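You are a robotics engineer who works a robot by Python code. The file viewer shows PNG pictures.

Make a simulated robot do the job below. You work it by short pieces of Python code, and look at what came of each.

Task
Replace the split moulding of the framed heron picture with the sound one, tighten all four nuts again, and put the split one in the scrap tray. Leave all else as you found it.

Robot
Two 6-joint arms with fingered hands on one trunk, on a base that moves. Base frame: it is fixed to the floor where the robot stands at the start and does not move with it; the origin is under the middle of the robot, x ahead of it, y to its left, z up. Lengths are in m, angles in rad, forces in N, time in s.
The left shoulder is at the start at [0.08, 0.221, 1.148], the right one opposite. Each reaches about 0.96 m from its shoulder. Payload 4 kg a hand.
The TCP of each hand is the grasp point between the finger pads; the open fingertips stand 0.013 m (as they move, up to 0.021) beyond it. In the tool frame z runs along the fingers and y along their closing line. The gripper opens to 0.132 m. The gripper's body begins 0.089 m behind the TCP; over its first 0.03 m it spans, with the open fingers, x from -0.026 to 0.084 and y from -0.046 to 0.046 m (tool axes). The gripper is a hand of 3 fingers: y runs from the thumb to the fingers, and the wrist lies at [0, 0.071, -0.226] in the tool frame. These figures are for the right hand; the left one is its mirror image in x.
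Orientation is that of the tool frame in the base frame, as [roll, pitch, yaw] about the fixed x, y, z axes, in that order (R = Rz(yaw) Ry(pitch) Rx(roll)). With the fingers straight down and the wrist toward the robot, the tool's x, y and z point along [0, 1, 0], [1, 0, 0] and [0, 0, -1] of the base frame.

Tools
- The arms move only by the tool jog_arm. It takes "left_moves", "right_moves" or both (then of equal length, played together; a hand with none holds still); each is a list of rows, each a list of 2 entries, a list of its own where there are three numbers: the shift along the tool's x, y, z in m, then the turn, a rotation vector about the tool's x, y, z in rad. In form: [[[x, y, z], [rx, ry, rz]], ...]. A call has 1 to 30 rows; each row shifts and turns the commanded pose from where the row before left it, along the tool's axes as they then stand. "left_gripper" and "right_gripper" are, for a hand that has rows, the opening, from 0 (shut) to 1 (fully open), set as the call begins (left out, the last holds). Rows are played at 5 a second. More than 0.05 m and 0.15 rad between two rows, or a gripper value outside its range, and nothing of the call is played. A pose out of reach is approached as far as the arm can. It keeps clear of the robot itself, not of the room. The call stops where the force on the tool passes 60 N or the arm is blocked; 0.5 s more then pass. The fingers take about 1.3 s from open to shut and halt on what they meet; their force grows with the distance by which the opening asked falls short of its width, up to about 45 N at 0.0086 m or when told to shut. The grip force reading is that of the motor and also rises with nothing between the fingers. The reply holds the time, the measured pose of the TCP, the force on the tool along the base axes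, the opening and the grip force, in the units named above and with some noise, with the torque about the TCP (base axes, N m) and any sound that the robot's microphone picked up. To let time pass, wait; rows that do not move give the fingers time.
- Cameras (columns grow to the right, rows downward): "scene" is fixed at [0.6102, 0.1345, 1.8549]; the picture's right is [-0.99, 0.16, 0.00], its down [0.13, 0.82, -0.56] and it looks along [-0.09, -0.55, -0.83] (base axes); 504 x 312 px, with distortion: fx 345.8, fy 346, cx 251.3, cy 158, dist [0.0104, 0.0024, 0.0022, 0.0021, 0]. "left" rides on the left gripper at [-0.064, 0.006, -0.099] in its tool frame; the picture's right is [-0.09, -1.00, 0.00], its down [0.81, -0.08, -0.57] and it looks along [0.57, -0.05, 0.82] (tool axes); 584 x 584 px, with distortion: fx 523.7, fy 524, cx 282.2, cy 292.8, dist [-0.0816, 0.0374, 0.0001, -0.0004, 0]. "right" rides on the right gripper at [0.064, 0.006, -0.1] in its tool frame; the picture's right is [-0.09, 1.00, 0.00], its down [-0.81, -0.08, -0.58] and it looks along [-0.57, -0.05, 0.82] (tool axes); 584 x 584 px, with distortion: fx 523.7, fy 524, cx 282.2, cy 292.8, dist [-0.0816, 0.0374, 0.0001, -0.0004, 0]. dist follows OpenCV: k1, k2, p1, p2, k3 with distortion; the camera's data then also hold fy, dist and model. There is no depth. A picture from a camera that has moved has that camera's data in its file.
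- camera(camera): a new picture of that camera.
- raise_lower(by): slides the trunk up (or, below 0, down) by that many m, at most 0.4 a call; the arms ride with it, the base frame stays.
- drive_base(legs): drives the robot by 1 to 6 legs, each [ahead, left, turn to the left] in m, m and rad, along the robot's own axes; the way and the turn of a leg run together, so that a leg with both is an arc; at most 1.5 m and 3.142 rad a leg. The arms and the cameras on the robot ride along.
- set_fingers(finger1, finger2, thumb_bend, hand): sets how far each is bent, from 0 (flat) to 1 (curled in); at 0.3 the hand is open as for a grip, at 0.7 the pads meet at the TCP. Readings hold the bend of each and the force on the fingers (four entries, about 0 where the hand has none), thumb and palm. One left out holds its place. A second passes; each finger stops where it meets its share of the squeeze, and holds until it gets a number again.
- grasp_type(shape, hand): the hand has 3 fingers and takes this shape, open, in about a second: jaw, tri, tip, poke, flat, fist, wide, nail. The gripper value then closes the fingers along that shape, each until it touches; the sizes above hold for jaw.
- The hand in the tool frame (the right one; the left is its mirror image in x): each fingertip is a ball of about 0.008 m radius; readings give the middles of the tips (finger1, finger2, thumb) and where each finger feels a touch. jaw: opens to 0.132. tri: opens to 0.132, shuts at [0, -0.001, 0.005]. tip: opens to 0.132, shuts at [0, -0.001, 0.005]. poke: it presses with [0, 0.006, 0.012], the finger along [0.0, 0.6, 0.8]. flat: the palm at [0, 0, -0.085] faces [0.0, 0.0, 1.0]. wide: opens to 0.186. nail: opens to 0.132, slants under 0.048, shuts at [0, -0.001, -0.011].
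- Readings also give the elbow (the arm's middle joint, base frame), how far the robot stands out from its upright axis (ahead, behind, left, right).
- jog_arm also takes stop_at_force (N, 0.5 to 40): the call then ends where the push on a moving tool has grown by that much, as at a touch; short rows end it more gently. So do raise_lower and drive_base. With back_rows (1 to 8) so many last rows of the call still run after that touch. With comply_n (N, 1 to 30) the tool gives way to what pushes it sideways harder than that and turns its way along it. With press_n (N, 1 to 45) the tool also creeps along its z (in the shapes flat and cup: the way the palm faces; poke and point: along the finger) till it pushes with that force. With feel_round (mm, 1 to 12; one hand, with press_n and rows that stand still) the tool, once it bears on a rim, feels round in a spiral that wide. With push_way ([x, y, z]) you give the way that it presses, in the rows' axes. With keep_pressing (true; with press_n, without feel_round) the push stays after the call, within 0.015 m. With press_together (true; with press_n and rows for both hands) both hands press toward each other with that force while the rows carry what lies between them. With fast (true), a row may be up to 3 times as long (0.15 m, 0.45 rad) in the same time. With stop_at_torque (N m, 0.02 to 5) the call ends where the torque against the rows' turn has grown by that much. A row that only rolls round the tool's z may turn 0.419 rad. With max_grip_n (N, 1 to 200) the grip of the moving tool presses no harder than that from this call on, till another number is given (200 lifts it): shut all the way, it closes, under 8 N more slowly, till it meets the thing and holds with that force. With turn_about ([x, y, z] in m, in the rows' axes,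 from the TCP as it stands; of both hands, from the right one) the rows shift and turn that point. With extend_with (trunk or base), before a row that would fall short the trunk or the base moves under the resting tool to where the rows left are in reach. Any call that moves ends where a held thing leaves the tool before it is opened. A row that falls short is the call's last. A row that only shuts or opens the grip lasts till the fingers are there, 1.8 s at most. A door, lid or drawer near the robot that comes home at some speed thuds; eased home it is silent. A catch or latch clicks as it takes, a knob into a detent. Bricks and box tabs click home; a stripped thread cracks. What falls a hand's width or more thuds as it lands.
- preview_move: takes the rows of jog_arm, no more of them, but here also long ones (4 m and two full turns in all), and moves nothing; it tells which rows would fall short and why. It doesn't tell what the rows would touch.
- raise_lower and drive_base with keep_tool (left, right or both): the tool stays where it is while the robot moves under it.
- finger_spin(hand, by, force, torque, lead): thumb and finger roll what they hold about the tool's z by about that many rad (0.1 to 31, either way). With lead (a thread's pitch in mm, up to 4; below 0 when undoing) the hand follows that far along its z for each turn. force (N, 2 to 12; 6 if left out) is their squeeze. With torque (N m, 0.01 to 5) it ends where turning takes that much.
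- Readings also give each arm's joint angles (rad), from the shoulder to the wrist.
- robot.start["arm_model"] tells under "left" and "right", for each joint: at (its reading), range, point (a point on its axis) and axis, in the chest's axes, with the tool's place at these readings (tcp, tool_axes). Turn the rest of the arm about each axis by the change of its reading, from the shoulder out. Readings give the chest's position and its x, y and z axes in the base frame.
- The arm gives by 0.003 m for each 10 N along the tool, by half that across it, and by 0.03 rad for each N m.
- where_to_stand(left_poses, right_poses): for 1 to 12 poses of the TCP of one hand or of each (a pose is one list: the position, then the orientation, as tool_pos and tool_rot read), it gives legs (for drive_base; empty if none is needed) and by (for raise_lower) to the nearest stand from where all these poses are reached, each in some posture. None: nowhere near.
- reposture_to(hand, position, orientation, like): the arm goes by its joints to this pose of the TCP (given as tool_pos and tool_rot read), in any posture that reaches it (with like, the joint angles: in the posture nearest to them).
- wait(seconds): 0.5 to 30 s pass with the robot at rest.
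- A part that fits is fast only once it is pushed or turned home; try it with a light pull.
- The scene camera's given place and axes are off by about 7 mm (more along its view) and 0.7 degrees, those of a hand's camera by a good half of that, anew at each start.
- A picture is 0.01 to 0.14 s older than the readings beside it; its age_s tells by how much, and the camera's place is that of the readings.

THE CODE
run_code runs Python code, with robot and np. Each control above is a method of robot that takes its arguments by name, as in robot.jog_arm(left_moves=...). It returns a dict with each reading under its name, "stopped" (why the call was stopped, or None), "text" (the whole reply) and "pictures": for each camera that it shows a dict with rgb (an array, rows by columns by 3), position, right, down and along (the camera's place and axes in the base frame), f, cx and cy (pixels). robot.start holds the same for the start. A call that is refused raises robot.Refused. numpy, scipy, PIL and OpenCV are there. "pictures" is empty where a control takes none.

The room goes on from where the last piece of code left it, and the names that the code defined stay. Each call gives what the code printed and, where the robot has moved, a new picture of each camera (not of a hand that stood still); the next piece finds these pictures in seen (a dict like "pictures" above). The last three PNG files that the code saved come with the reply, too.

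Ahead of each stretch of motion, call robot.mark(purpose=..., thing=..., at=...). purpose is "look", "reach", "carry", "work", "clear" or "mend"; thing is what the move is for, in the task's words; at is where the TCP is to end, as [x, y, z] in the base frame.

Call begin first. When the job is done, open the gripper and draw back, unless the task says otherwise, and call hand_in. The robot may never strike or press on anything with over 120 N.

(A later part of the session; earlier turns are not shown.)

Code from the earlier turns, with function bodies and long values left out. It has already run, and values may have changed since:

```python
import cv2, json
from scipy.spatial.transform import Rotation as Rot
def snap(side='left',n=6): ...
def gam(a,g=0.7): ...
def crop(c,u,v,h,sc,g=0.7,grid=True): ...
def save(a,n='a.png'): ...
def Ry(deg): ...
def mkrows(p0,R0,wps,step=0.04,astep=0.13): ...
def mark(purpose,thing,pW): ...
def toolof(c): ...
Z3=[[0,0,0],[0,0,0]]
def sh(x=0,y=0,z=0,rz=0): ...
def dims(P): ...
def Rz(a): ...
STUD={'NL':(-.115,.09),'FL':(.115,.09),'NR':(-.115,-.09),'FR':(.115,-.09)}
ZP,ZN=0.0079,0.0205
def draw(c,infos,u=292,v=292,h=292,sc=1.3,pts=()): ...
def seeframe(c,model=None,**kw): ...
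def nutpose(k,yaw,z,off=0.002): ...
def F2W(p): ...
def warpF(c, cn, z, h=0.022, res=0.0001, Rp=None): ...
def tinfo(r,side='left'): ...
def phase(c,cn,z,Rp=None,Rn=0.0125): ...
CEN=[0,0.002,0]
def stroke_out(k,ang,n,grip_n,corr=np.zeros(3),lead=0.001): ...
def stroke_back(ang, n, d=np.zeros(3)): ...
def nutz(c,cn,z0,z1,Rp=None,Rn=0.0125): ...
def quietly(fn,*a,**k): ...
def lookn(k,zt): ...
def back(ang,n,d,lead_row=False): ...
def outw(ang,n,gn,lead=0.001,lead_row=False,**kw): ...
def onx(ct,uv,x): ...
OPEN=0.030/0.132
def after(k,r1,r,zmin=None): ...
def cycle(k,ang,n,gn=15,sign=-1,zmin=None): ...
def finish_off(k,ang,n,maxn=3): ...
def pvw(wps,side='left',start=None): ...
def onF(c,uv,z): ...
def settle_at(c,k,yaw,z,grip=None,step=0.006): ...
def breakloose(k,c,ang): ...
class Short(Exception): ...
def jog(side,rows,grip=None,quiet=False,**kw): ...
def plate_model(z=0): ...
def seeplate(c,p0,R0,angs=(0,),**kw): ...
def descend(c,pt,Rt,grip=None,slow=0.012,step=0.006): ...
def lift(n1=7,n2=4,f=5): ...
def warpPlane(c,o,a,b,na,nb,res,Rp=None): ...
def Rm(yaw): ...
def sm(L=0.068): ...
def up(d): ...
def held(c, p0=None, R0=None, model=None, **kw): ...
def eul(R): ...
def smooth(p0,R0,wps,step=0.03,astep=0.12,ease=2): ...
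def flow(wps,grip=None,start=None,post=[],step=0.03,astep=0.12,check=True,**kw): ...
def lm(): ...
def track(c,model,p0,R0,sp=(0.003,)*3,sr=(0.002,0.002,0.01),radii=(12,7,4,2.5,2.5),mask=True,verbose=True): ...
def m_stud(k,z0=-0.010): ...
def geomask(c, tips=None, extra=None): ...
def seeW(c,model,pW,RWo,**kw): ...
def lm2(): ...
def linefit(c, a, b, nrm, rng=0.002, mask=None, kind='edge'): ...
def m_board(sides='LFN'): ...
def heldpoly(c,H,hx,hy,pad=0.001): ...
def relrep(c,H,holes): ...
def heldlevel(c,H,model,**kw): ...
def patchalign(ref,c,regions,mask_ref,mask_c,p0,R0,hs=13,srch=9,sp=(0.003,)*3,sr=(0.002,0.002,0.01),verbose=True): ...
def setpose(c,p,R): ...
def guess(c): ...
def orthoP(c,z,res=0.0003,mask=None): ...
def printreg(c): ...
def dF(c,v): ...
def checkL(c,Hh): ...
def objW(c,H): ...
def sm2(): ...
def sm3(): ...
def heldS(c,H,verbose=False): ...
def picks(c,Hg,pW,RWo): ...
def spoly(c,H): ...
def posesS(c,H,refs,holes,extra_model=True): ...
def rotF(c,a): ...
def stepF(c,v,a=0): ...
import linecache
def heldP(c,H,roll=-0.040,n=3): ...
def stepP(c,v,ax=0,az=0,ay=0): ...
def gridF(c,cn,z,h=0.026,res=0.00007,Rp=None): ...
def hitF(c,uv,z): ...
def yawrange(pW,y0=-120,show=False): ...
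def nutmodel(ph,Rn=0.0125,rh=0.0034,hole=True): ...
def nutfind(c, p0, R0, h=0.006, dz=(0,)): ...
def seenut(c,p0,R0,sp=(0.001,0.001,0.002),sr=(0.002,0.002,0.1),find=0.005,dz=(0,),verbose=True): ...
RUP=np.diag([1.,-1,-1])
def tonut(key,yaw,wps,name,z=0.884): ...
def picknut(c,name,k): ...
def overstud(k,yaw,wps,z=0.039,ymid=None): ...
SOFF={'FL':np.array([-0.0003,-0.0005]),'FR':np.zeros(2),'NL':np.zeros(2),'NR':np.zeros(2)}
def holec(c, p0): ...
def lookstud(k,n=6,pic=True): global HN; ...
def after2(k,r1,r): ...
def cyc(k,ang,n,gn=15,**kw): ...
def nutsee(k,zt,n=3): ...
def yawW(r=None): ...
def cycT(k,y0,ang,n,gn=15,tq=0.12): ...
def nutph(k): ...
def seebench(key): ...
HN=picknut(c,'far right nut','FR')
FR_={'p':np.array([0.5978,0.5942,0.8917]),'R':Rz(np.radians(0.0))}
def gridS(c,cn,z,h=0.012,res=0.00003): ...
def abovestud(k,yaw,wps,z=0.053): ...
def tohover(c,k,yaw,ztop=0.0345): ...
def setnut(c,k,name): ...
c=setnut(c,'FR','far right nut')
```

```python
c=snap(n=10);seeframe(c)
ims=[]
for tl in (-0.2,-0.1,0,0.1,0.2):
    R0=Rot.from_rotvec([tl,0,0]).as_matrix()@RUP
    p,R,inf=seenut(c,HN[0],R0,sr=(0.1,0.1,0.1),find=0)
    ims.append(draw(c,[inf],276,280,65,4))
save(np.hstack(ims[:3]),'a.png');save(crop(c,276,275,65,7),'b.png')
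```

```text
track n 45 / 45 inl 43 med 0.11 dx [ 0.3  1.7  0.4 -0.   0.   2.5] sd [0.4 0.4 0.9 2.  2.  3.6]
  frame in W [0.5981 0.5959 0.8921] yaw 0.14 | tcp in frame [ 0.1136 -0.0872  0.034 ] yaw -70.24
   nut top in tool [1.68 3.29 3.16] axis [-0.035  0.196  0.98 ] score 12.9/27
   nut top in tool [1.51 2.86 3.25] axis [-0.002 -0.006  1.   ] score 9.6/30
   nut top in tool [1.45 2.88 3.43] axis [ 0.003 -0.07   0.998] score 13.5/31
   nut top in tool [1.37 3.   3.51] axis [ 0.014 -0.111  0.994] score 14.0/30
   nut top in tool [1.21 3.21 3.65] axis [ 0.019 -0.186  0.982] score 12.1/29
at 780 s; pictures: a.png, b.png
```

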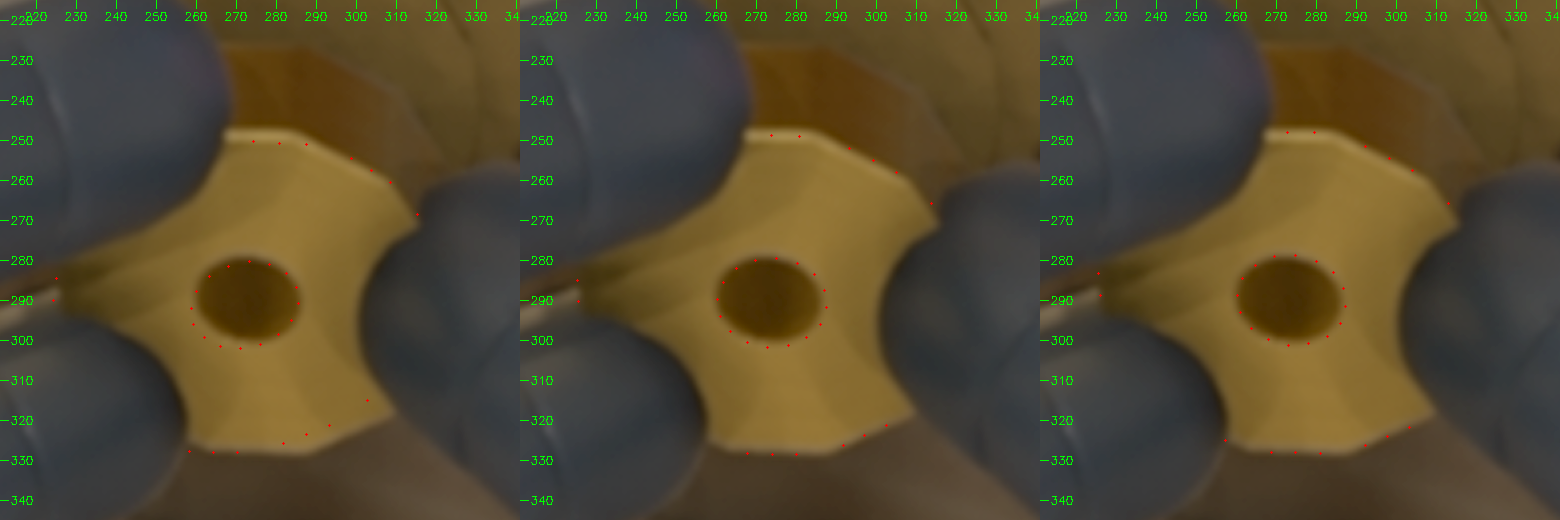

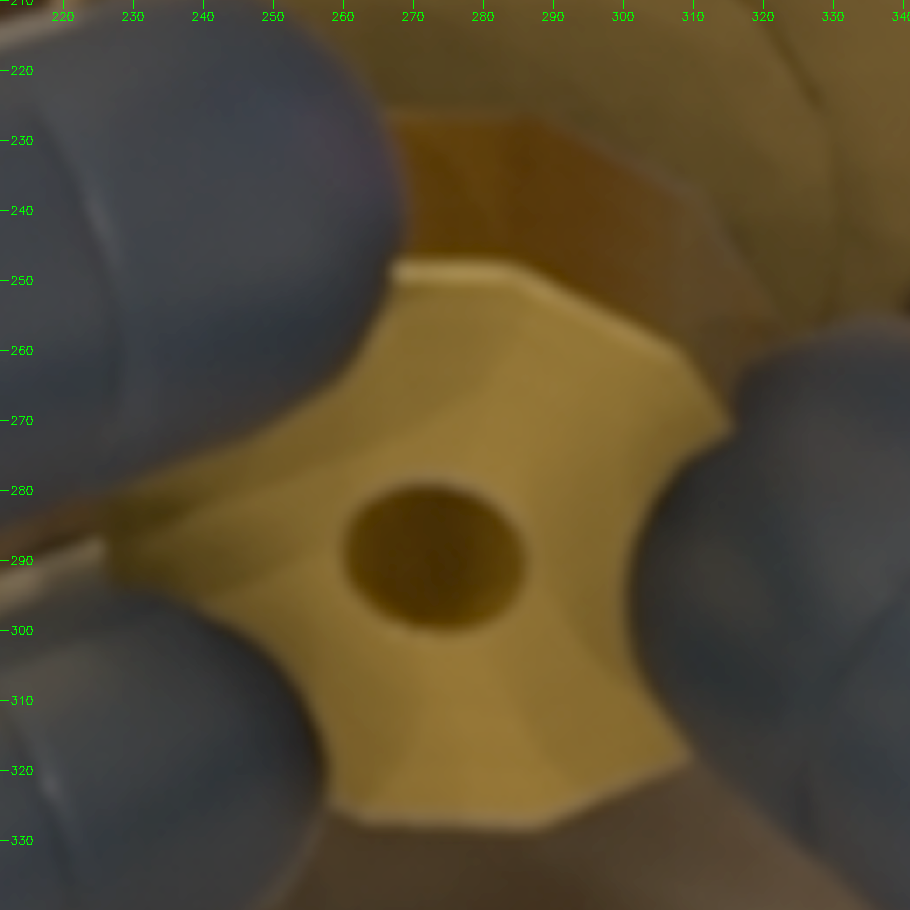

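```python
v=np.array([0,-0.06,1.]);v/=np.linalg.norm(v)
rows=[[[0,0,0],[-0.03,0,0]]]*2+[[[0,0,0],(0.11*v).tolist()]]*5+[Z3]
print(robot.preview_move(left_moves=rows)['text'].split('\n')[0])
r=jog('left',rows,turn_about=[0.0012,0.0022,0.0138],press_n=2.5);tinfo(r)
c=lookstud('FR')
```

```text
every row is in reach
left t 781.7 W [0.7134 0.5082 0.923 ] yaw -101.5 F [ 1.  -0.6 -0.1] w 0.0132 g 9.3 stop None
    tips [[-0.0119, 0.0137, 0.005], [0.0121, 0.0149, 0.0056], [-0.0003, -0.0107, 0.0028]] F [3.4, 4.0, 0.1, 0.0, 5.4, 0.0] touch [[-0.0081, 0.0113, 0.01], [0.0085, 0.013, 0.0091], [-0.0003, -0.0069, 0.0026]] T [ 0.01  0.03 -0.01]
  track n 49 / 49 inl 49 med 0.12 dx [-0.5  2.1 -0.8  0.1 -0.1  2. ] sd [0.4 0.3 0.7 2.  2.  4.1]
  frame in W [0.5973 0.5963 0.8909] yaw 0.11 | tcp in frame [ 0.1148 -0.0852  0.03  ] yaw -101.66
   nut in tool [0.95 4.36 3.32] r 3.10 | top rel. true stud [-0.03 -0.6  26.96]
at 782 s; pictures: scene, left, a.png
```

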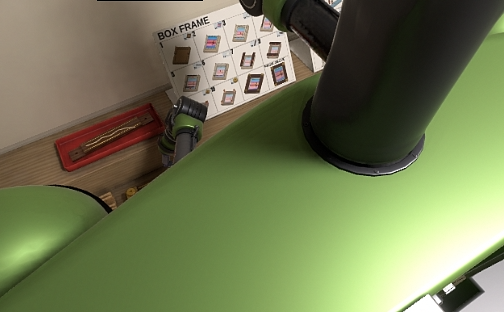

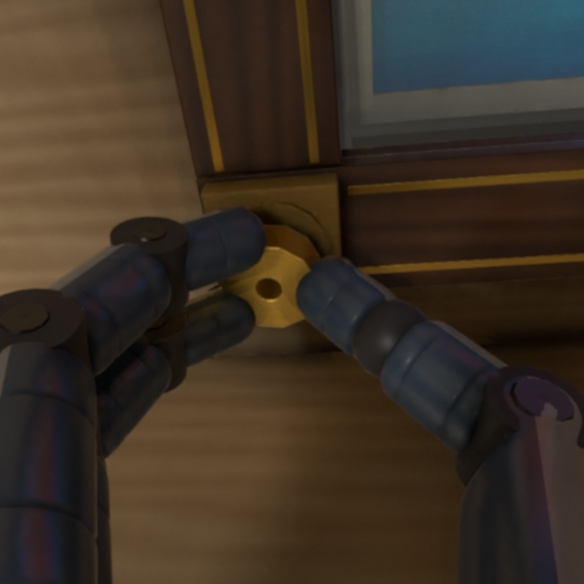

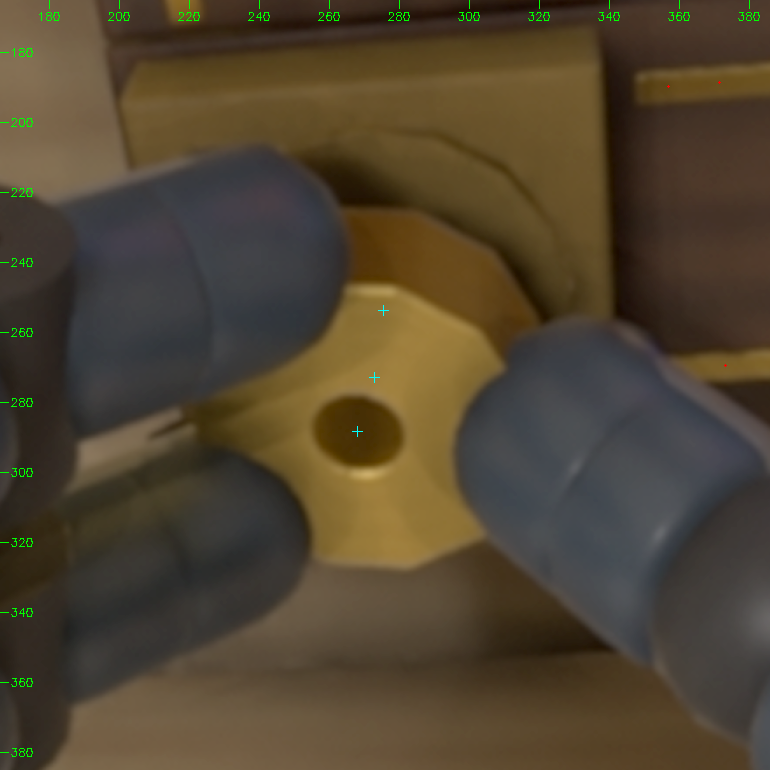

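```python
r=jog('left',[Z3,Z3],grip=OPEN);tinfo(r)
c=snap(n=6);p,R,inf=seeframe(c)
pn,Rn,infn=seenut(c,p+R@np.r_[STUD['FR']+SOFF['FR'],0.0245],R,sr=(0.1,0.1,0.1),find=0.002,dz=(-0.001,0,0.001,0.002))
print('top rel stud',((R.T@(pn-p)-np.r_[STUD['FR']+SOFF['FR'],0])*1000).round(2),'axis',(R.T@Rn[:,2]).round(3))
save(draw(c,[infn],276,275,110,3.5))
```

```text
left t 783.1 W [0.7133 0.5084 0.923 ] yaw -101.4 F [-0.6  0.   0.1] w 0.0307 g 0.1 stop None
    tips [[-0.012, 0.023, 0.0044], [0.012, 0.0231, 0.0056], [-0.0007, -0.0231, 0.0043]] F [0.0, 0.0, 0.0, 0.0, 0.0, 0.0] touch None T [-0.02  0.02  0.  ]
  track n 47 / 47 inl 47 med 0.07 dx [-0.7  2.1 -0.9  0.1  0.1  1.1] sd [0.4 0.3 0.7 2.  2.  4.1]
  frame in W [0.5971 0.5963 0.8908] yaw 0.06 | tcp in frame [ 0.1148 -0.085   0.0301] yaw -101.54
   nut top in tool [0.6  4.19 5.4 ] axis [ 0.026 -0.071  0.997] score 26.1/51
top rel stud [-0.31 -0.23 25.  ] axis [-0.024 -0.003  1.   ]
at 783 s; pictures: scene, left, a.png
```

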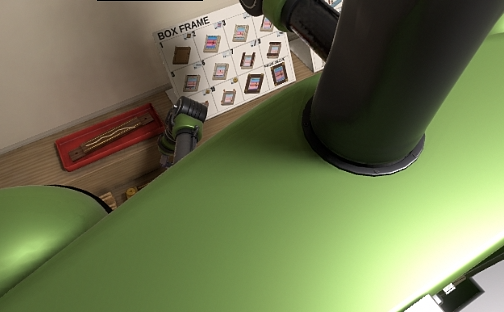

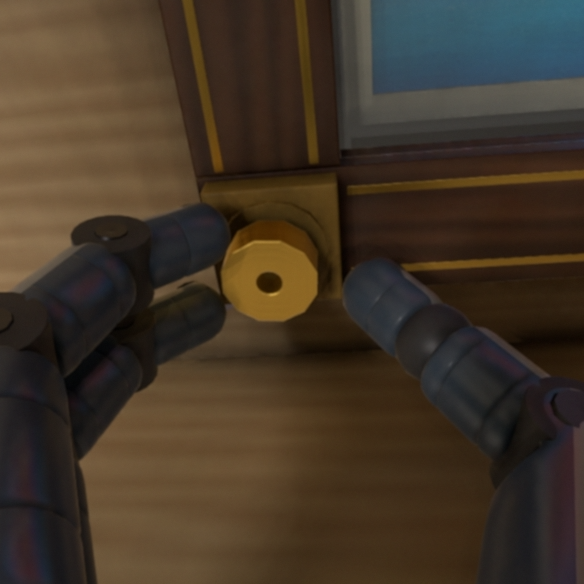

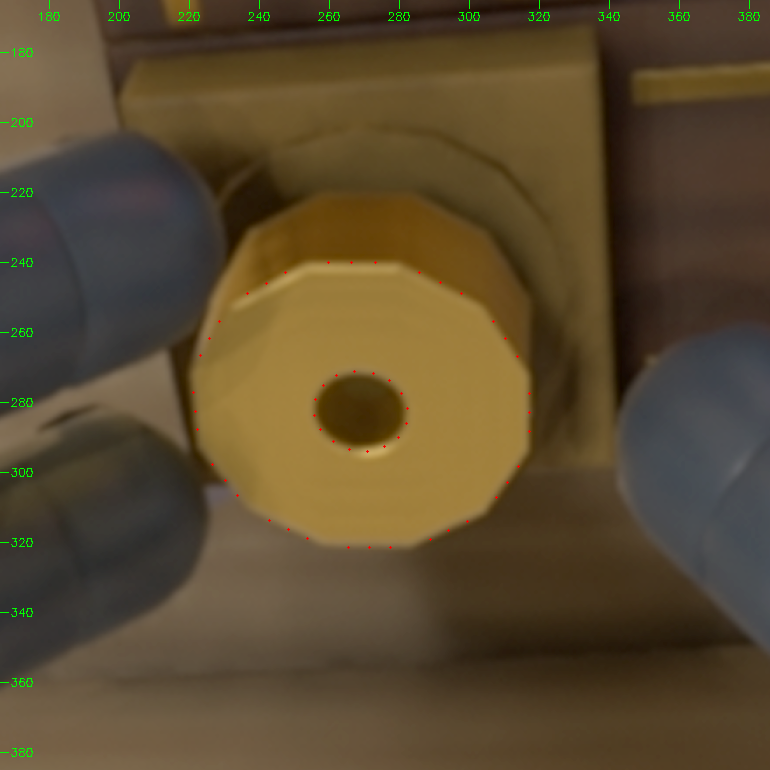

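```python
SOFF['FR']=np.array([-0.0003,0.0005])
def regrip(c,k,yaw,z=0.0268):
    wps=[];y0=np.degrees(np.arctan2(c['tRF'][1,1],c['tRF'][0,1]));y0=y0-360 if y0>90 else y0
    n=int(np.ceil(abs(yaw-y0)/7.5))
    pt,Rt=nutpose(k,y0+8,z);rows=mkrows(c['tpF'],c['tRF'],[(pt+np.r_[SOFF[k],0],Rt)],0.003,0.1)
    a=np.radians(yaw-y0-8);n=int(np.ceil(abs(a)/0.37))
    jog('left',rows,quiet=True);r=back(-a,n,np.zeros(3));return r
r=regrip(c,'FR',-38)
ST=dict(zt=0.0248,d=np.zeros(3),n=-1);after2('FR',r,r)
print(robot.preview_move(left_moves=[sh(rz=0.27)]*10)['text'].split('\n')[0])
def first(k,ang,n):
    r0=jog('left',[sh(*(ST['d']*1.6))],grip=0.0,max_grip_n=12,quiet=True)
    r1=jog('left',[sh(rz=ang/n)]*n,turn_about=CEN,press_n=2,quiet=True)
    r=back(-ang,n,np.zeros(3),lead_row=True);after2(k,r1,r)
first('FR',2.68,8)
for i in range(2): r1,r=cyc('FR',2.68,7)
save(crop(ST['c'],276,275,110,3.5))
```

```text
0 t 785.3 w 0.0307 F [-0.  1.  1.] Tz -0.01 | rise 3.70 lat 0.1 ph 5 err [-0.1  0.1  0. ] fr [0.596 0.595]  []
every row is in reach
1 t 793.0 w 0.0182 F [ 2. -2. -0.] Tz 0.04 | rise 2.96 lat -0.5 ph -14 err [ 1.2  0.3 -3.6] fr [0.595 0.594]  []
2 t 798.7 w 0.0194 F [-1. -1.  0.] Tz 0.06 | rise 3.02 lat -0.4 ph 13 err [-1.9 -0.3 -1.5] fr [0.595 0.595]  []
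3 t 805.2 w 0.0171 F [ 1. -1.  0.] Tz 0.02 | rise 2.74 lat -0.3 ph -14 err [ 3.6 -1.5 -0.7] fr [0.595 0.595]  []
at 805 s; pictures: scene, left, a.png
```

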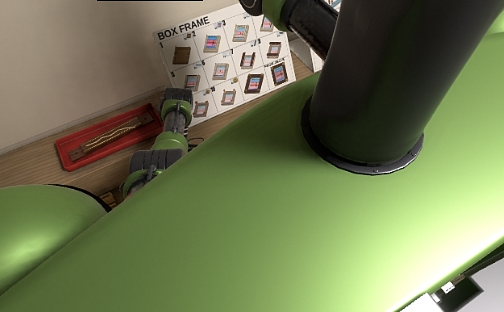

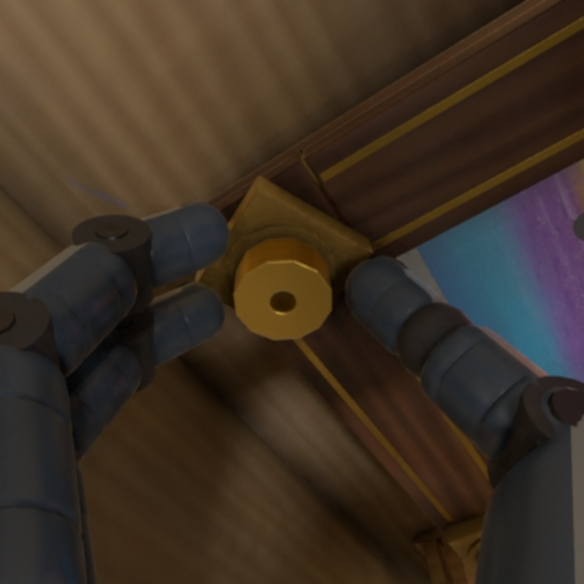

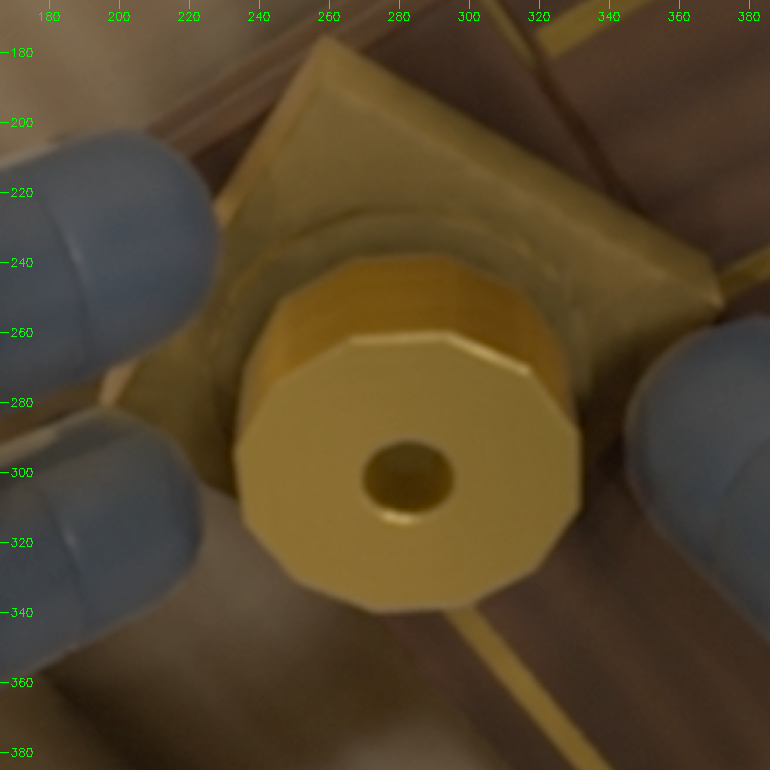

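```python
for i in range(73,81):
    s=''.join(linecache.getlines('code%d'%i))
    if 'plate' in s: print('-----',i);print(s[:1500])
c,zt,ax,lat,ph=nutsee('FR',ST['zt'],n=6);print(c['tpF'],zt,ax,lat)
def plateang(c,k):
    sc,p,R,inf=seeplate(c,c['fp']+c['fR']@np.r_[STUD[k]+SOFF[k],ZP],c['fR'],angs=range(-45,45,5),sp=(0.0007,0.0007,0.0003),sr=(0.002,0.002,0.1),radii=(5,4,2.5,2.5))
    Rf=c['fR'].T@R;a=np.degrees(np.arctan2(Rf[1,0],Rf[0,0]));print('   plate',k,'turn %.1f'%a,'at',((c['fR'].T@(p-c['fp'])-np.r_[STUD[k],0])*1000).round(1),sc);return a,inf
a,inf=plateang(c,'FR');save(np.hstack([draw(c,[inf],276,275,130,3),gridF(c,STUD['FR'],ZP,h=0.03,res=0.06/780)[:780,:780]]))
```

```text
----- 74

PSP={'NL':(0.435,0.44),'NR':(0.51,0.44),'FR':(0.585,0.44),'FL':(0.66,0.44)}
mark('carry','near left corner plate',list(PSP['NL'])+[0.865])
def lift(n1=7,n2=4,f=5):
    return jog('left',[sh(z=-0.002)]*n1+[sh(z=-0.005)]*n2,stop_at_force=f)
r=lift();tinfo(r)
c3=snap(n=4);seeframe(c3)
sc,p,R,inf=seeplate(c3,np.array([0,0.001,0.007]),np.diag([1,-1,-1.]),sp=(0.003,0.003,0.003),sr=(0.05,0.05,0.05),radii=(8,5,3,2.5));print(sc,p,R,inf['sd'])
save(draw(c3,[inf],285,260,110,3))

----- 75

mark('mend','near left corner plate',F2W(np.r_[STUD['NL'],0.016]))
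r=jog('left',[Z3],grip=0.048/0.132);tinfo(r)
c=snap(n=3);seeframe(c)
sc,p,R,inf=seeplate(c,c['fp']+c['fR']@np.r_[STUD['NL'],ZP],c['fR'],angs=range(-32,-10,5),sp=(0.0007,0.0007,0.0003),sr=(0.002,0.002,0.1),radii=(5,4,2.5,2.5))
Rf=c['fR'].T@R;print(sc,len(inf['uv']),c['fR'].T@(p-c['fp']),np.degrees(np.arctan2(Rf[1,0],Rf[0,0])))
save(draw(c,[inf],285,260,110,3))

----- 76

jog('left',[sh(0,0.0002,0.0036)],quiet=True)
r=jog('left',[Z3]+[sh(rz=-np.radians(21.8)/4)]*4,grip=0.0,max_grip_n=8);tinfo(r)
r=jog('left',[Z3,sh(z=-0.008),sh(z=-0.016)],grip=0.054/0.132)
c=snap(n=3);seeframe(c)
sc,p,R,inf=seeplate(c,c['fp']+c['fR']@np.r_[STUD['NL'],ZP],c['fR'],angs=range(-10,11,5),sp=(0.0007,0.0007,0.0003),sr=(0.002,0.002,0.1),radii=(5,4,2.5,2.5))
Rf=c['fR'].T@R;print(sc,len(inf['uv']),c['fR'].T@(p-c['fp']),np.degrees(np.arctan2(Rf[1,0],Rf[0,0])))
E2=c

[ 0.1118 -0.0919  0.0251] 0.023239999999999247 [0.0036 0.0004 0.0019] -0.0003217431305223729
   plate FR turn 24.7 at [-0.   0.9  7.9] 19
at 805 s; pictures: a.png
```

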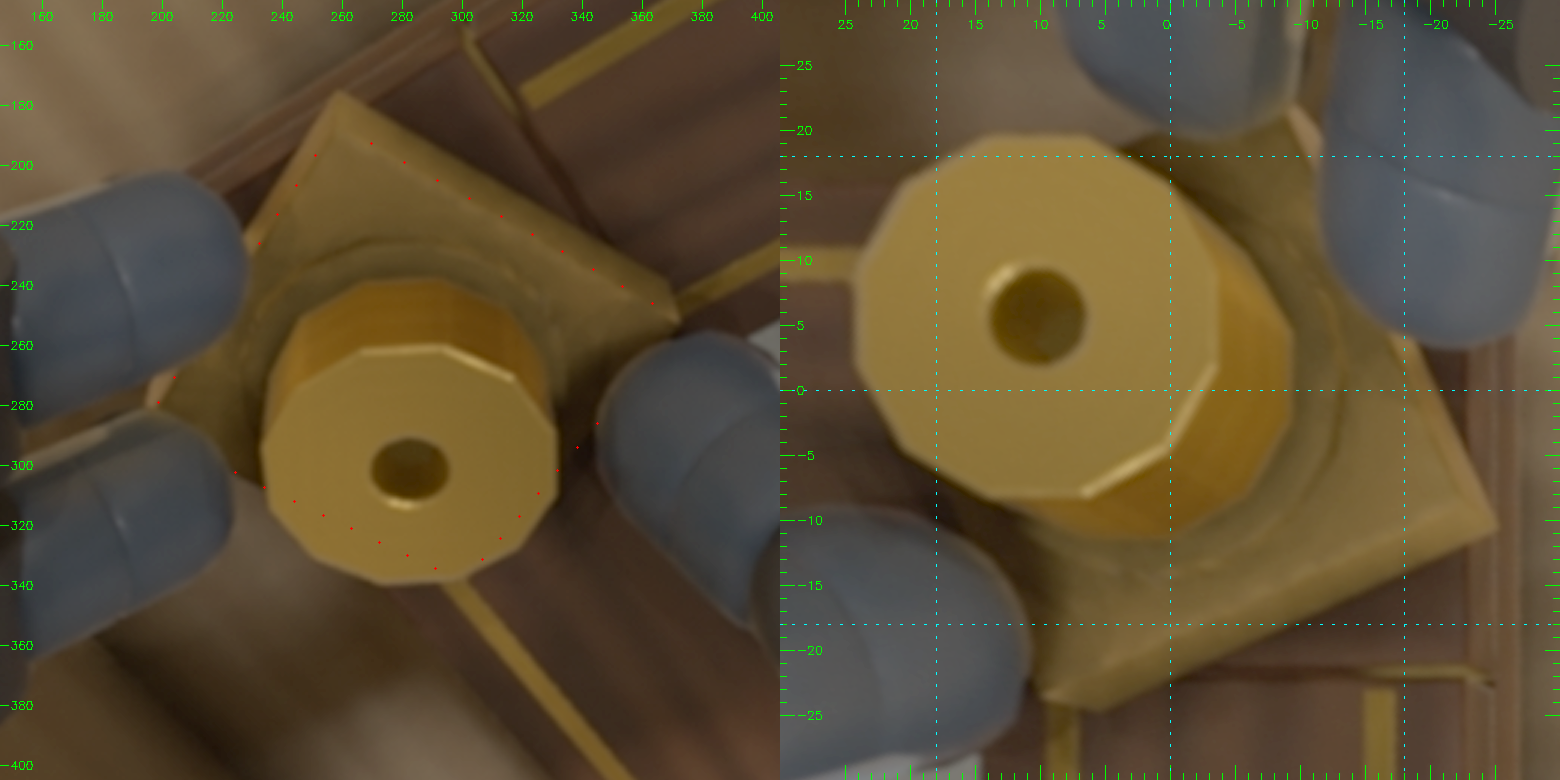

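```python
print(r['text'][:900]);print(r1['text'][:700])
print([ (j['range']) for j in robot.start['arm_model']['left']['joints']] if 'joints' in robot.start['arm_model']['left'] else robot.start['arm_model']['left'])
print(toolof(c)[0],eul(toolof(c)[1]),toolof(c)[1][:,2], r['chest position'])
```

```text
clock: 805.2
left_tool_pos: [0.7203, -0.4898, 0.9183]
left_tool_rot: [-3.139, -0.006, -0.306]
left_ft_force: [0.3, -0.2, -0.8]
left_ft_torque: [0.01, 0.0, 0.0]
left_width: 0.0292
left_grasp_force: 0.1
left_shape: tip
left_bend: [0.61, 0.61, 0.61]
left_finger forces: [0.0, 0.0, 0.1, 0.1, 0.0, 0.1]
left_fingertips: [[-0.0115, 0.0229, 0.0048], [0.0123, 0.0234, 0.0051], [0.0003, -0.0243, 0.0055]]
left_joint angles: [-0.445, 0.773, 0.0, 0.524, -0.161, -1.979, -0.23]
left_elbow: [0.7248, -0.2368, 1.2725]
right_tool_pos: [0.4076, -0.2721, 1.6144]
right_tool_rot: [-3.14, -0.002, 0.361]
right_ft_force: [-0.1, -0.6, 0.4]
right_ft_torque: [0.0, 0.01, 0.01]
right_width: 0.1319
right_grasp_force: 0.1
right_shape: jaw
right_bend: [0.3, 0.3, 0.3]
right_finger forces: [0.0, 0.0, 0.0, 0.0, 0.0, 0.0]
right_fingertips: [[0.0111, 0.0735, 0.0044], [-0.012, 0.0742, 0.0053], [0.0001, -0.0749, 0.0044]]
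right_jo
clock: 802.1
left_tool_pos: [0.7206, -0.4936, 0.9174]
left_tool_rot: [-3.136, 0.002, -2.983]
left_ft_force: [-1.1, -1.3, 0.5]
left_ft_torque: [0.03, 0.02, 0.02]
left_width: 0.0171
left_grasp_force: 15.0
left_shape: tip
left_bend: [0.65, 0.68, 0.65]
left_finger forces: [7.8, 7.1, 0.0, 0.1, 12.6, 0.0]
left_fingertips: [[-0.0121, 0.0171, 0.005], [0.0122, 0.0128, 0.0051], [0.0003, -0.0163, 0.0037]]
left_touch: [[-0.0101, 0.0117, 0.0045], [0.0077, 0.009, 0.0079], [-0.001, -0.0098, 0.0025]]
left_joint angles: [-0.445, 0.251, 0.0, 1.377, -0.195, -0.946, -2.84]
left_elbow: [0.7366, -0.0741, 1.1633]
right_tool_pos: [0.4081, -0.2728, 1.6143]
right_tool_rot: [-3.14, -0.002, 0.361]
right_ft_force: [0.0,
{'at': [0.00017, 0.65973, 0.0, 0.85923, 0.00035, -1.71479, 0.00122], 'range': [[-1.8675, 1.8675], [-1.15192, 2.16421], [0.0, 0.0], [0.03491, 2.56563], [-2.86234, 2.86234], [-2.00713, 2.00713], [-3.00197, 3.00197]], 'point': [[0.0758, 0.2208, 0.104], [0.0762, 0.2208, 0.0004], [0.1454, 0.2208, -0.0883], [0.3369, 0.2208, -0.2718], [0.4444, 0.2208, -0.315], [0.6767, 0.2209, -0.3262], [0.6633, 0.2208, -0.3949]], 'axis': [[-0.0034, 0.0, 1.0], [0.0001, -1.0, 0.0], [0.0, 0.0, 0.0], [0.0001, -1.0, 0.0], [-0.9988, -0.0001, 0.0484], [0.0001, -1.0, 0.0003], [0.1912, 0.0003, 0.9815]], 'slides': [False, False, False, False, False, False, False], 'tcp': [0.7241, 0.2209, -0.5578], 'tool_axes': [[-0.0014, 1.0, 0.0], [0.8748, 0.0012, 0.4844], [0.4844, 0.0007, -0.8748]]}
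[0.7083 0.5049 0.9183] [-161.28  -79.06   -0.18] [-0.0011  0.0069 -1.    ] [0.5144, 0.0443, 1.5159]
at 805 s; pictures: none, as the robot has not moved
```

```python
def platepose(k,yaw,z): 
    R=Ry(yaw);return np.r_[STUD[k]+SOFF[k],z]-0.0003*R[:,1],R
mark('mend','far right corner plate',F2W(np.r_[STUD['FR'],0.0168]))
pt,Rt=platepose('FR',a-90,0.027)
r=jog('left',mkrows(c['tpF'],c['tRF'],[(pt,Rt)],0.004,0.12)+[Z3,Z3],grip=0.050/0.132,quiet=True)
c=snap(n=4);seeframe(c);a,inf=plateang(c,'FR')
pt,Rt=platepose('FR',a-90,0.0168)
r=jog('left',mkrows(c['tpF'],c['tRF'],[(pt+[0,0,0.007],Rt),(pt,Rt,0.0025)],0.004,0.12)+[Z3],stop_at_force=2.5);tinfo(r)
c=snap(n=3);seeframe(c);save(draw(c,[],276,275,130,3))
```

```text
track n 24 / 51 inl 24 med 0.2 dx [-0.9 -0.   0.5 -0.2 -0.1 11.7] sd [0.5 3.  1.3 2.  2.  4.2]
  frame in W [0.5969 0.5942 0.8922] yaw 0.67 | tcp in frame [ 0.1142 -0.086   0.0268] yaw -65.03
   plate FR turn -36.9 at [-0.4  0.8  7.9] 15
left t 810.0 W [0.7132 0.5056 0.9098] yaw -126.2 F [ 0.6  0.3 -0.5] w 0.0487 g 0.0 stop None
    tips [[-0.0116, 0.0331, 0.0048], [0.0125, 0.0331, 0.0051], [0.0007, -0.0344, 0.0047]] F [0.1, 0.0, 0.1, 0.1, 0.1, 0.0] touch None T [-0.02 -0.   -0.02]
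  track n 52 / 52 inl 52 med 0.12 dx [-0.6  2.4  0.4 -0.3 -0.1 10.1] sd [0.3 0.3 0.6 2.  1.9 3.5]
  frame in W [0.5972 0.5966 0.8921] yaw 0.58 | tcp in frame [ 0.1149 -0.0911  0.0186] yaw -126.95
at 810 s; pictures: scene, left, a.png
```

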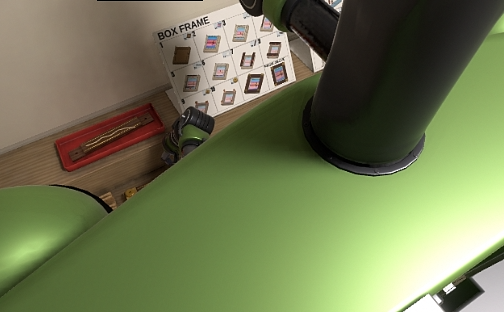

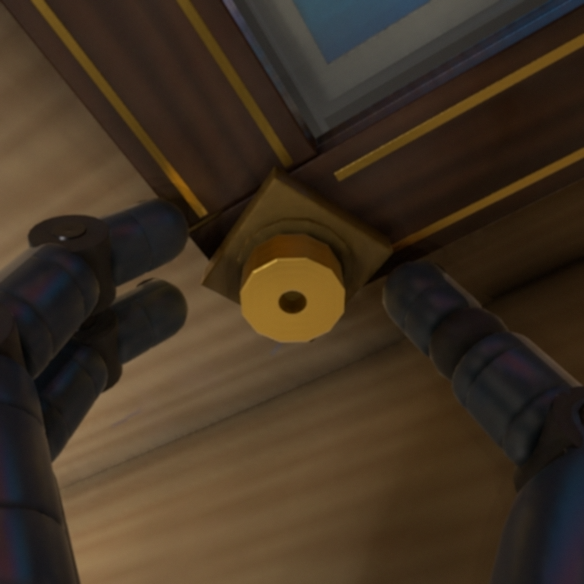

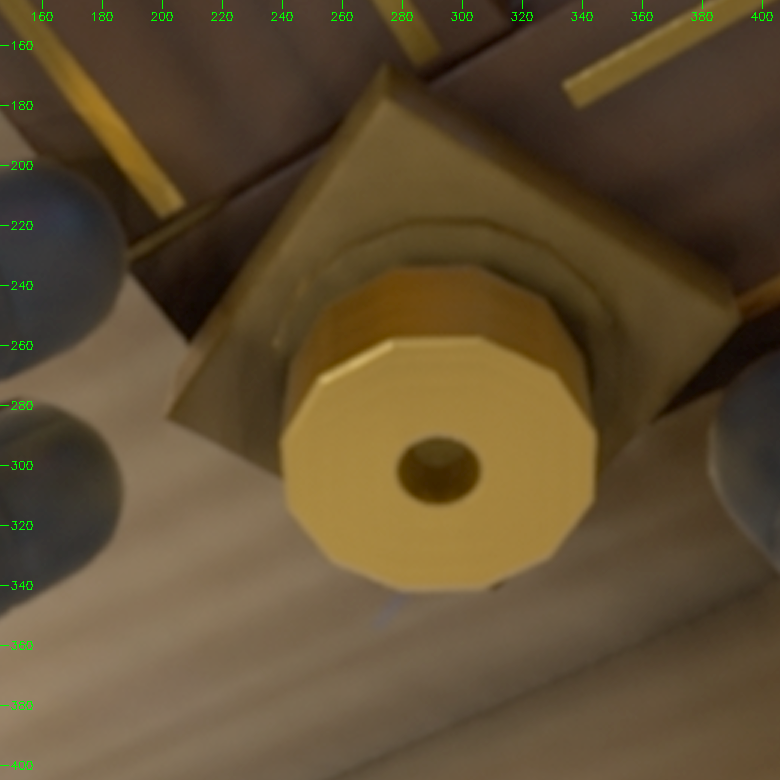

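```python
FR_={'p':np.array([0.5970,0.5958,0.8918]),'R':Rz(np.radians(0.45))}
c=snap(n=6);seeframe(c);a,inf=plateang(c,'FR');save(draw(c,[inf],276,275,130,3),'b.png')
assert 18<a<32
pt,Rt=platepose('FR',a-90,0.0168)
r=jog('left',mkrows(c['tpF'],c['tRF'],[(pt+[0,0,0.001],Rt)],0.004,0.14)+[Z3,Z3]);tinfo(r)
c=snap(n=4);seeframe(c);save(draw(c,[c['inf']],276,275,130,3),'a.png')
```

```text
track n 52 / 52 inl 52 med 0.11 dx [ 0.2  0.7  0.3 -0.2 -0.1  3.3] sd [0.3 0.3 0.6 2.  1.9 3.5]
  frame in W [0.5972 0.5965 0.8921] yaw 0.64 | tcp in frame [ 0.1148 -0.0912  0.0186] yaw -127.02
   plate FR turn 24.6 at [0.2 1.1 7.9] 27
left t 812.1 W [0.7128 0.5069 0.9094] yaw -64.7 F [0.4 0.2 0.5] w 0.0488 g 0.1 stop None
    tips [[-0.0116, 0.0331, 0.0048], [0.0125, 0.0331, 0.0051], [0.0007, -0.0344, 0.0047]] F [0.0, 0.0, 0.0, 0.0, 0.0, 0.0] touch None T [0.   0.01 0.01]
  track n 43 / 46 inl 40 med 0.1 dx [-1.6  0.5  1.  -0.1 -0.1  7.7] sd [0.4 0.3 0.6 2.  2.  3.5]
  frame in W [0.5954 0.5963 0.8928] yaw 0.89 | tcp in frame [ 0.1151 -0.0901  0.0164] yaw -65.45
at 812 s; pictures: scene, left, b.png, a.png
```

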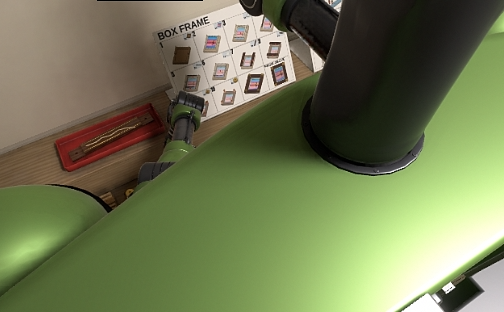

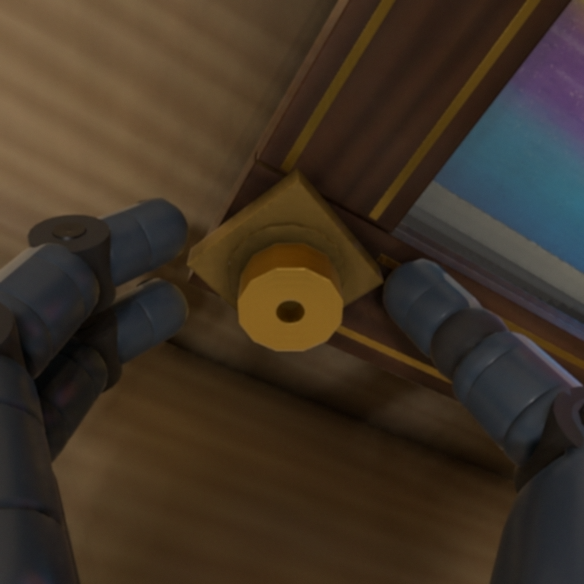

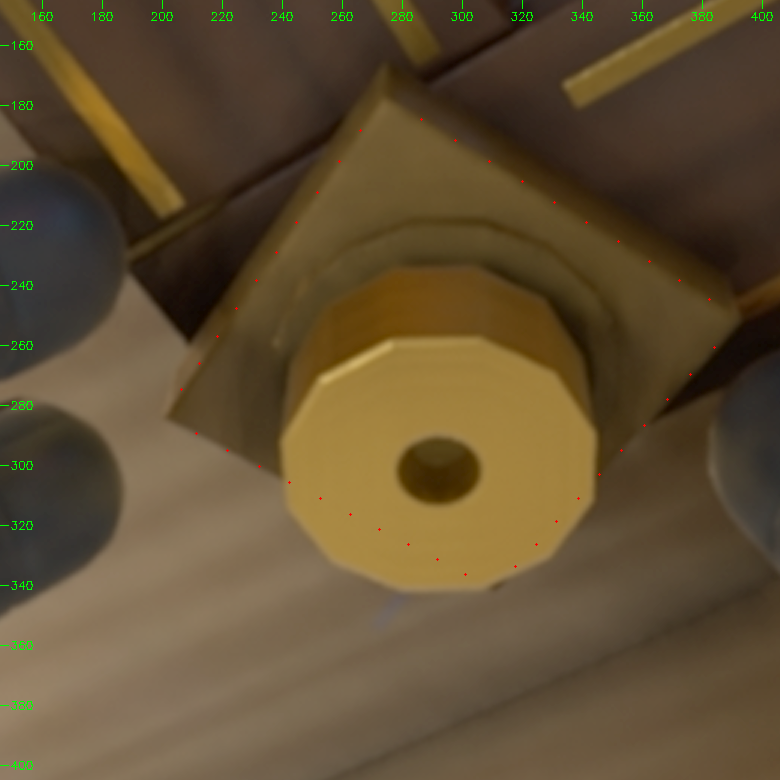

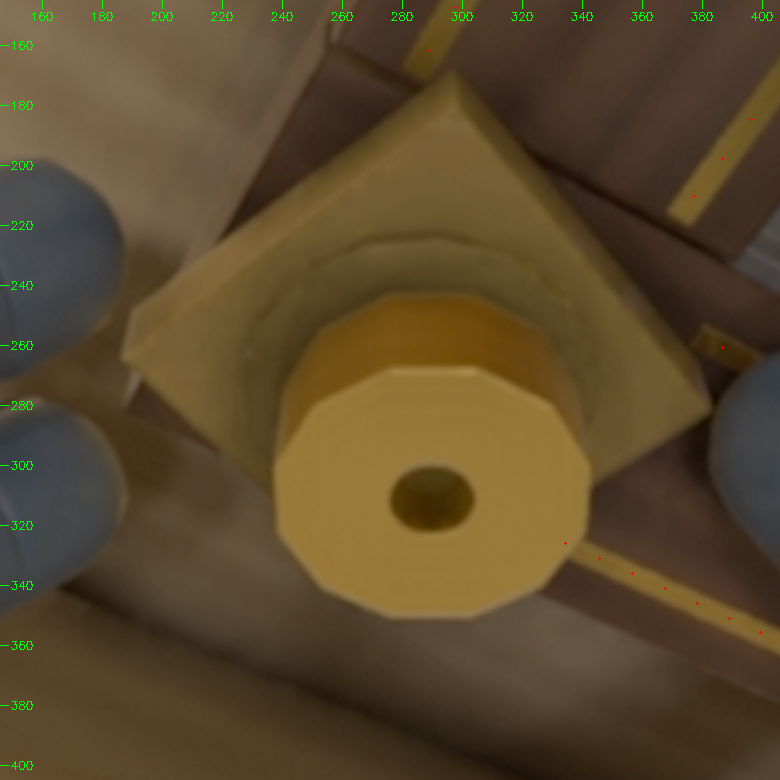

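```python
FR_={'p':np.array([0.5960,0.5962,0.8922]),'R':Rz(np.radians(0.7))}
c=snap(n=8);seeframe(c);a,inf=plateang(c,'FR');save(draw(c,[inf],276,275,130,3),'a.png')
tips=np.array(r['left_fingertips'])
for t in tips:
    q=c['tpF']+c['tRF']@t-np.r_[STUD['FR']+[0.0002,0.0011],0];print((q*1000).round(1),'r %.1f ang %.1f'%(np.hypot(*q[:2])*1000,np.degrees(np.arctan2(q[1],q[0]))))
print('corners',[a+45+90*i for i in (-3,-2,-1,0,1)])
for rz in (-0.36,): print(robot.preview_move(left_moves=[sh(rz=rz/4)]*4+[sh(z=-0.012)])['text'].split('\n')[0])
```

```text
track n 43 / 45 inl 40 med 0.09 dx [-0.6  0.1  0.7 -0.1 -0.1  3.8] sd [0.4 0.3 0.6 2.  2.  3.5]
  frame in W [0.5954 0.5963 0.8929] yaw 0.92 | tcp in frame [ 0.115  -0.0901  0.0164] yaw -65.47
   plate FR turn -21.5 at [-0.5 -0.1  7.9] 25
Traceback (most recent call last):
  File "code186", line 5, in <module>
    q=c['tpF']+c['tRF']@t-np.r_[STUD['FR']+[0.0002,0.0011],0];print((q*1000).round(1),'r %.1f ang %.1f'%(np.hypot(*q[:2])*1000,np.degrees(np.arctan2(q[1],q[0]))))
                                ~~~~~~~~~~^~~~~~~~~~~~~~~~
TypeError: can only concatenate tuple (not "list") to tuple
at 812 s; pictures: a.png
```

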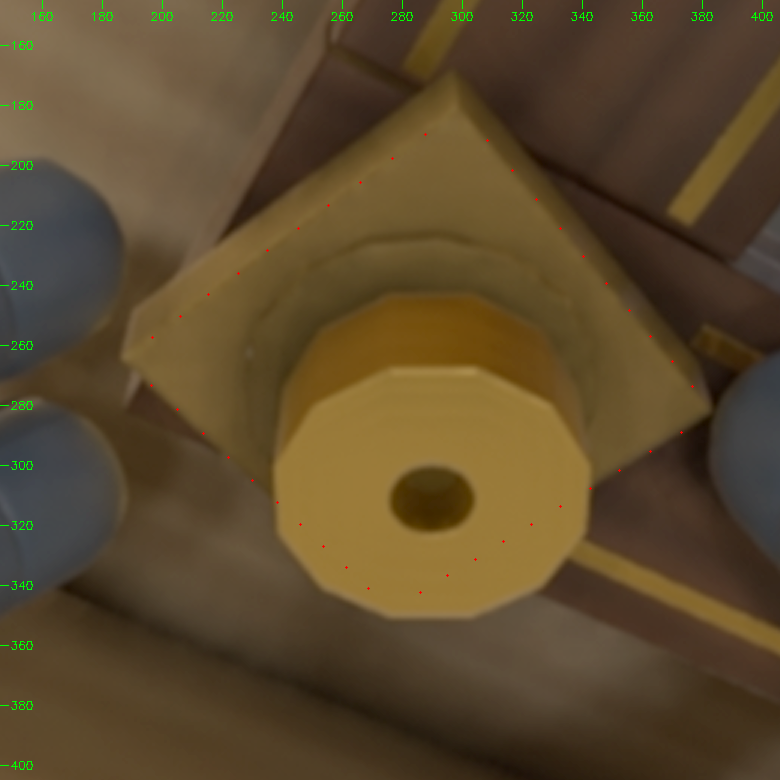

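```python
rows=[Z3]+[sh(rz=-np.radians(21.0)/4)]*4
print(robot.preview_move(left_moves=rows+[sh(z=-0.011)])['text'].split('\n')[0])
r=jog('left',rows+[Z3],grip=0.0,max_grip_n=5);tinfo(r)
c=snap(n=4);seeframe(c);a,inf=plateang(c,'FR');save(draw(c,[inf],276,275,130,3),'a.png')
```

```text
every row is in reach
left t 814.4 W [0.714  0.5064 0.9091] yaw -43.6 F [-0.2  1.9  1.7] w 0.0378 g 5.2 stop None
    tips [[-0.0118, 0.0226, 0.0055], [0.0121, 0.0213, 0.0047], [0.001, -0.0328, 0.0036]] F [1.6, 1.6, 0.0, 0.0, 4.6, 0.0] touch [[-0.0067, 0.0183, 0.0071], [0.0075, 0.0165, 0.0074], [0.0003, -0.0256, 0.0069]] T [0.04 0.05 0.04]
  track n 60 / 68 inl 60 med 0.12 dx [ 0.2  0.5 -1.  -0.1  0.2 -0.7] sd [0.4 0.4 0.7 2.  2.  2.6]
  frame in W [0.5962 0.5967 0.8912] yaw 0.66 | tcp in frame [ 0.116  -0.0909  0.0163] yaw -44.20
   plate FR turn -0.8 at [0.2 0.4 8. ] 20
at 814 s; pictures: scene, left, a.png
```

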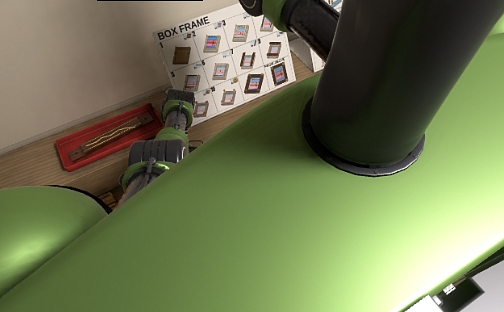

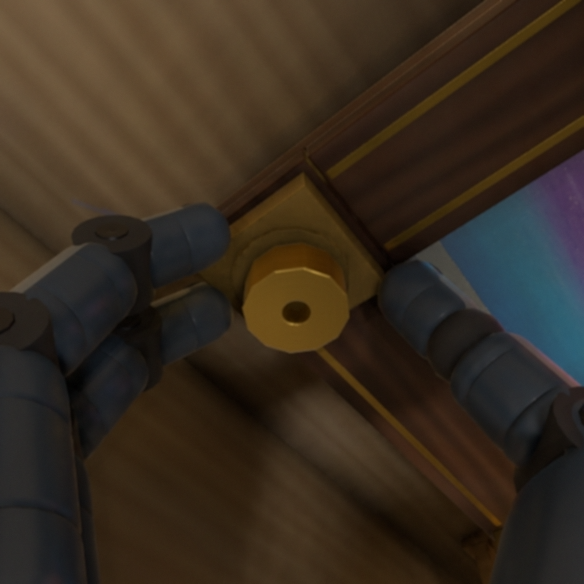

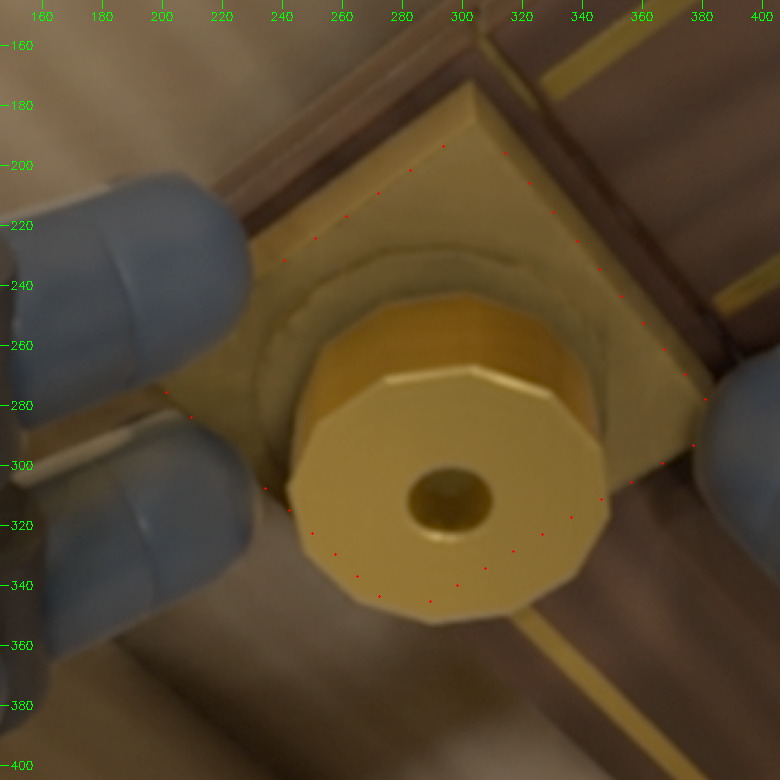

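```python
r=jog('left',[Z3,sh(z=-0.004),sh(z=-0.006)],grip=0.055/0.132,quiet=True)
mark('work','far right nut',F2W(np.r_[STUD['FR'],0.026]))
c=snap(n=2);quietly(seeframe,c)
pt,Rt=nutpose('FR',-55,0.0262);pt[:2]+=SOFF['FR']
r=jog('left',mkrows(c['tpF'],c['tRF'],[(pt,Rt)],0.003,0.1)+[Z3],grip=0.034/0.132,quiet=True)
ST['n']-=1;after2('FR',r,r);a,inf=plateang(ST['c'],'FR')
if np.abs(ST['d']).max()>0.0005: jog('left',[sh(*(ST['d']/0.45*0.8))],quiet=True);ST['d']=np.zeros(3)
for i in range(3): r1,r=cyc('FR',2.42,7)
save(crop(ST['c'],276,275,110,3.5))
```

```text
3 t 817.4 w 0.0329 F [ 0.  1. -0.] Tz 0.01 | rise 2.74 lat -0.3 ph -14 err [-0.3  0.4  1. ] fr [0.596 0.596]  []
   plate FR turn -0.1 at [0.  0.1 8. ] 24
4 t 823.4 w 0.0162 F [ 1. -2. -0.] Tz 0.01 | rise 2.22 lat -0.2 ph 3 err [ 0.5 -0.5  0.2] fr [0.596 0.599]  []
5 t 829.7 w 0.0159 F [1. 1. 0.] Tz 0.03 | rise 2.08 lat -0.2 ph -11 err [ 1.4 -0.4  0.9] fr [0.596 0.598]  []
6 t 835.8 w 0.0148 F [-1. -1.  0.] Tz -0.01 | rise 1.72 lat -0.3 ph -1 err [-1.6  0.  -0.6] fr [0.594 0.598]  []
at 836 s; pictures: scene, left, a.png
```

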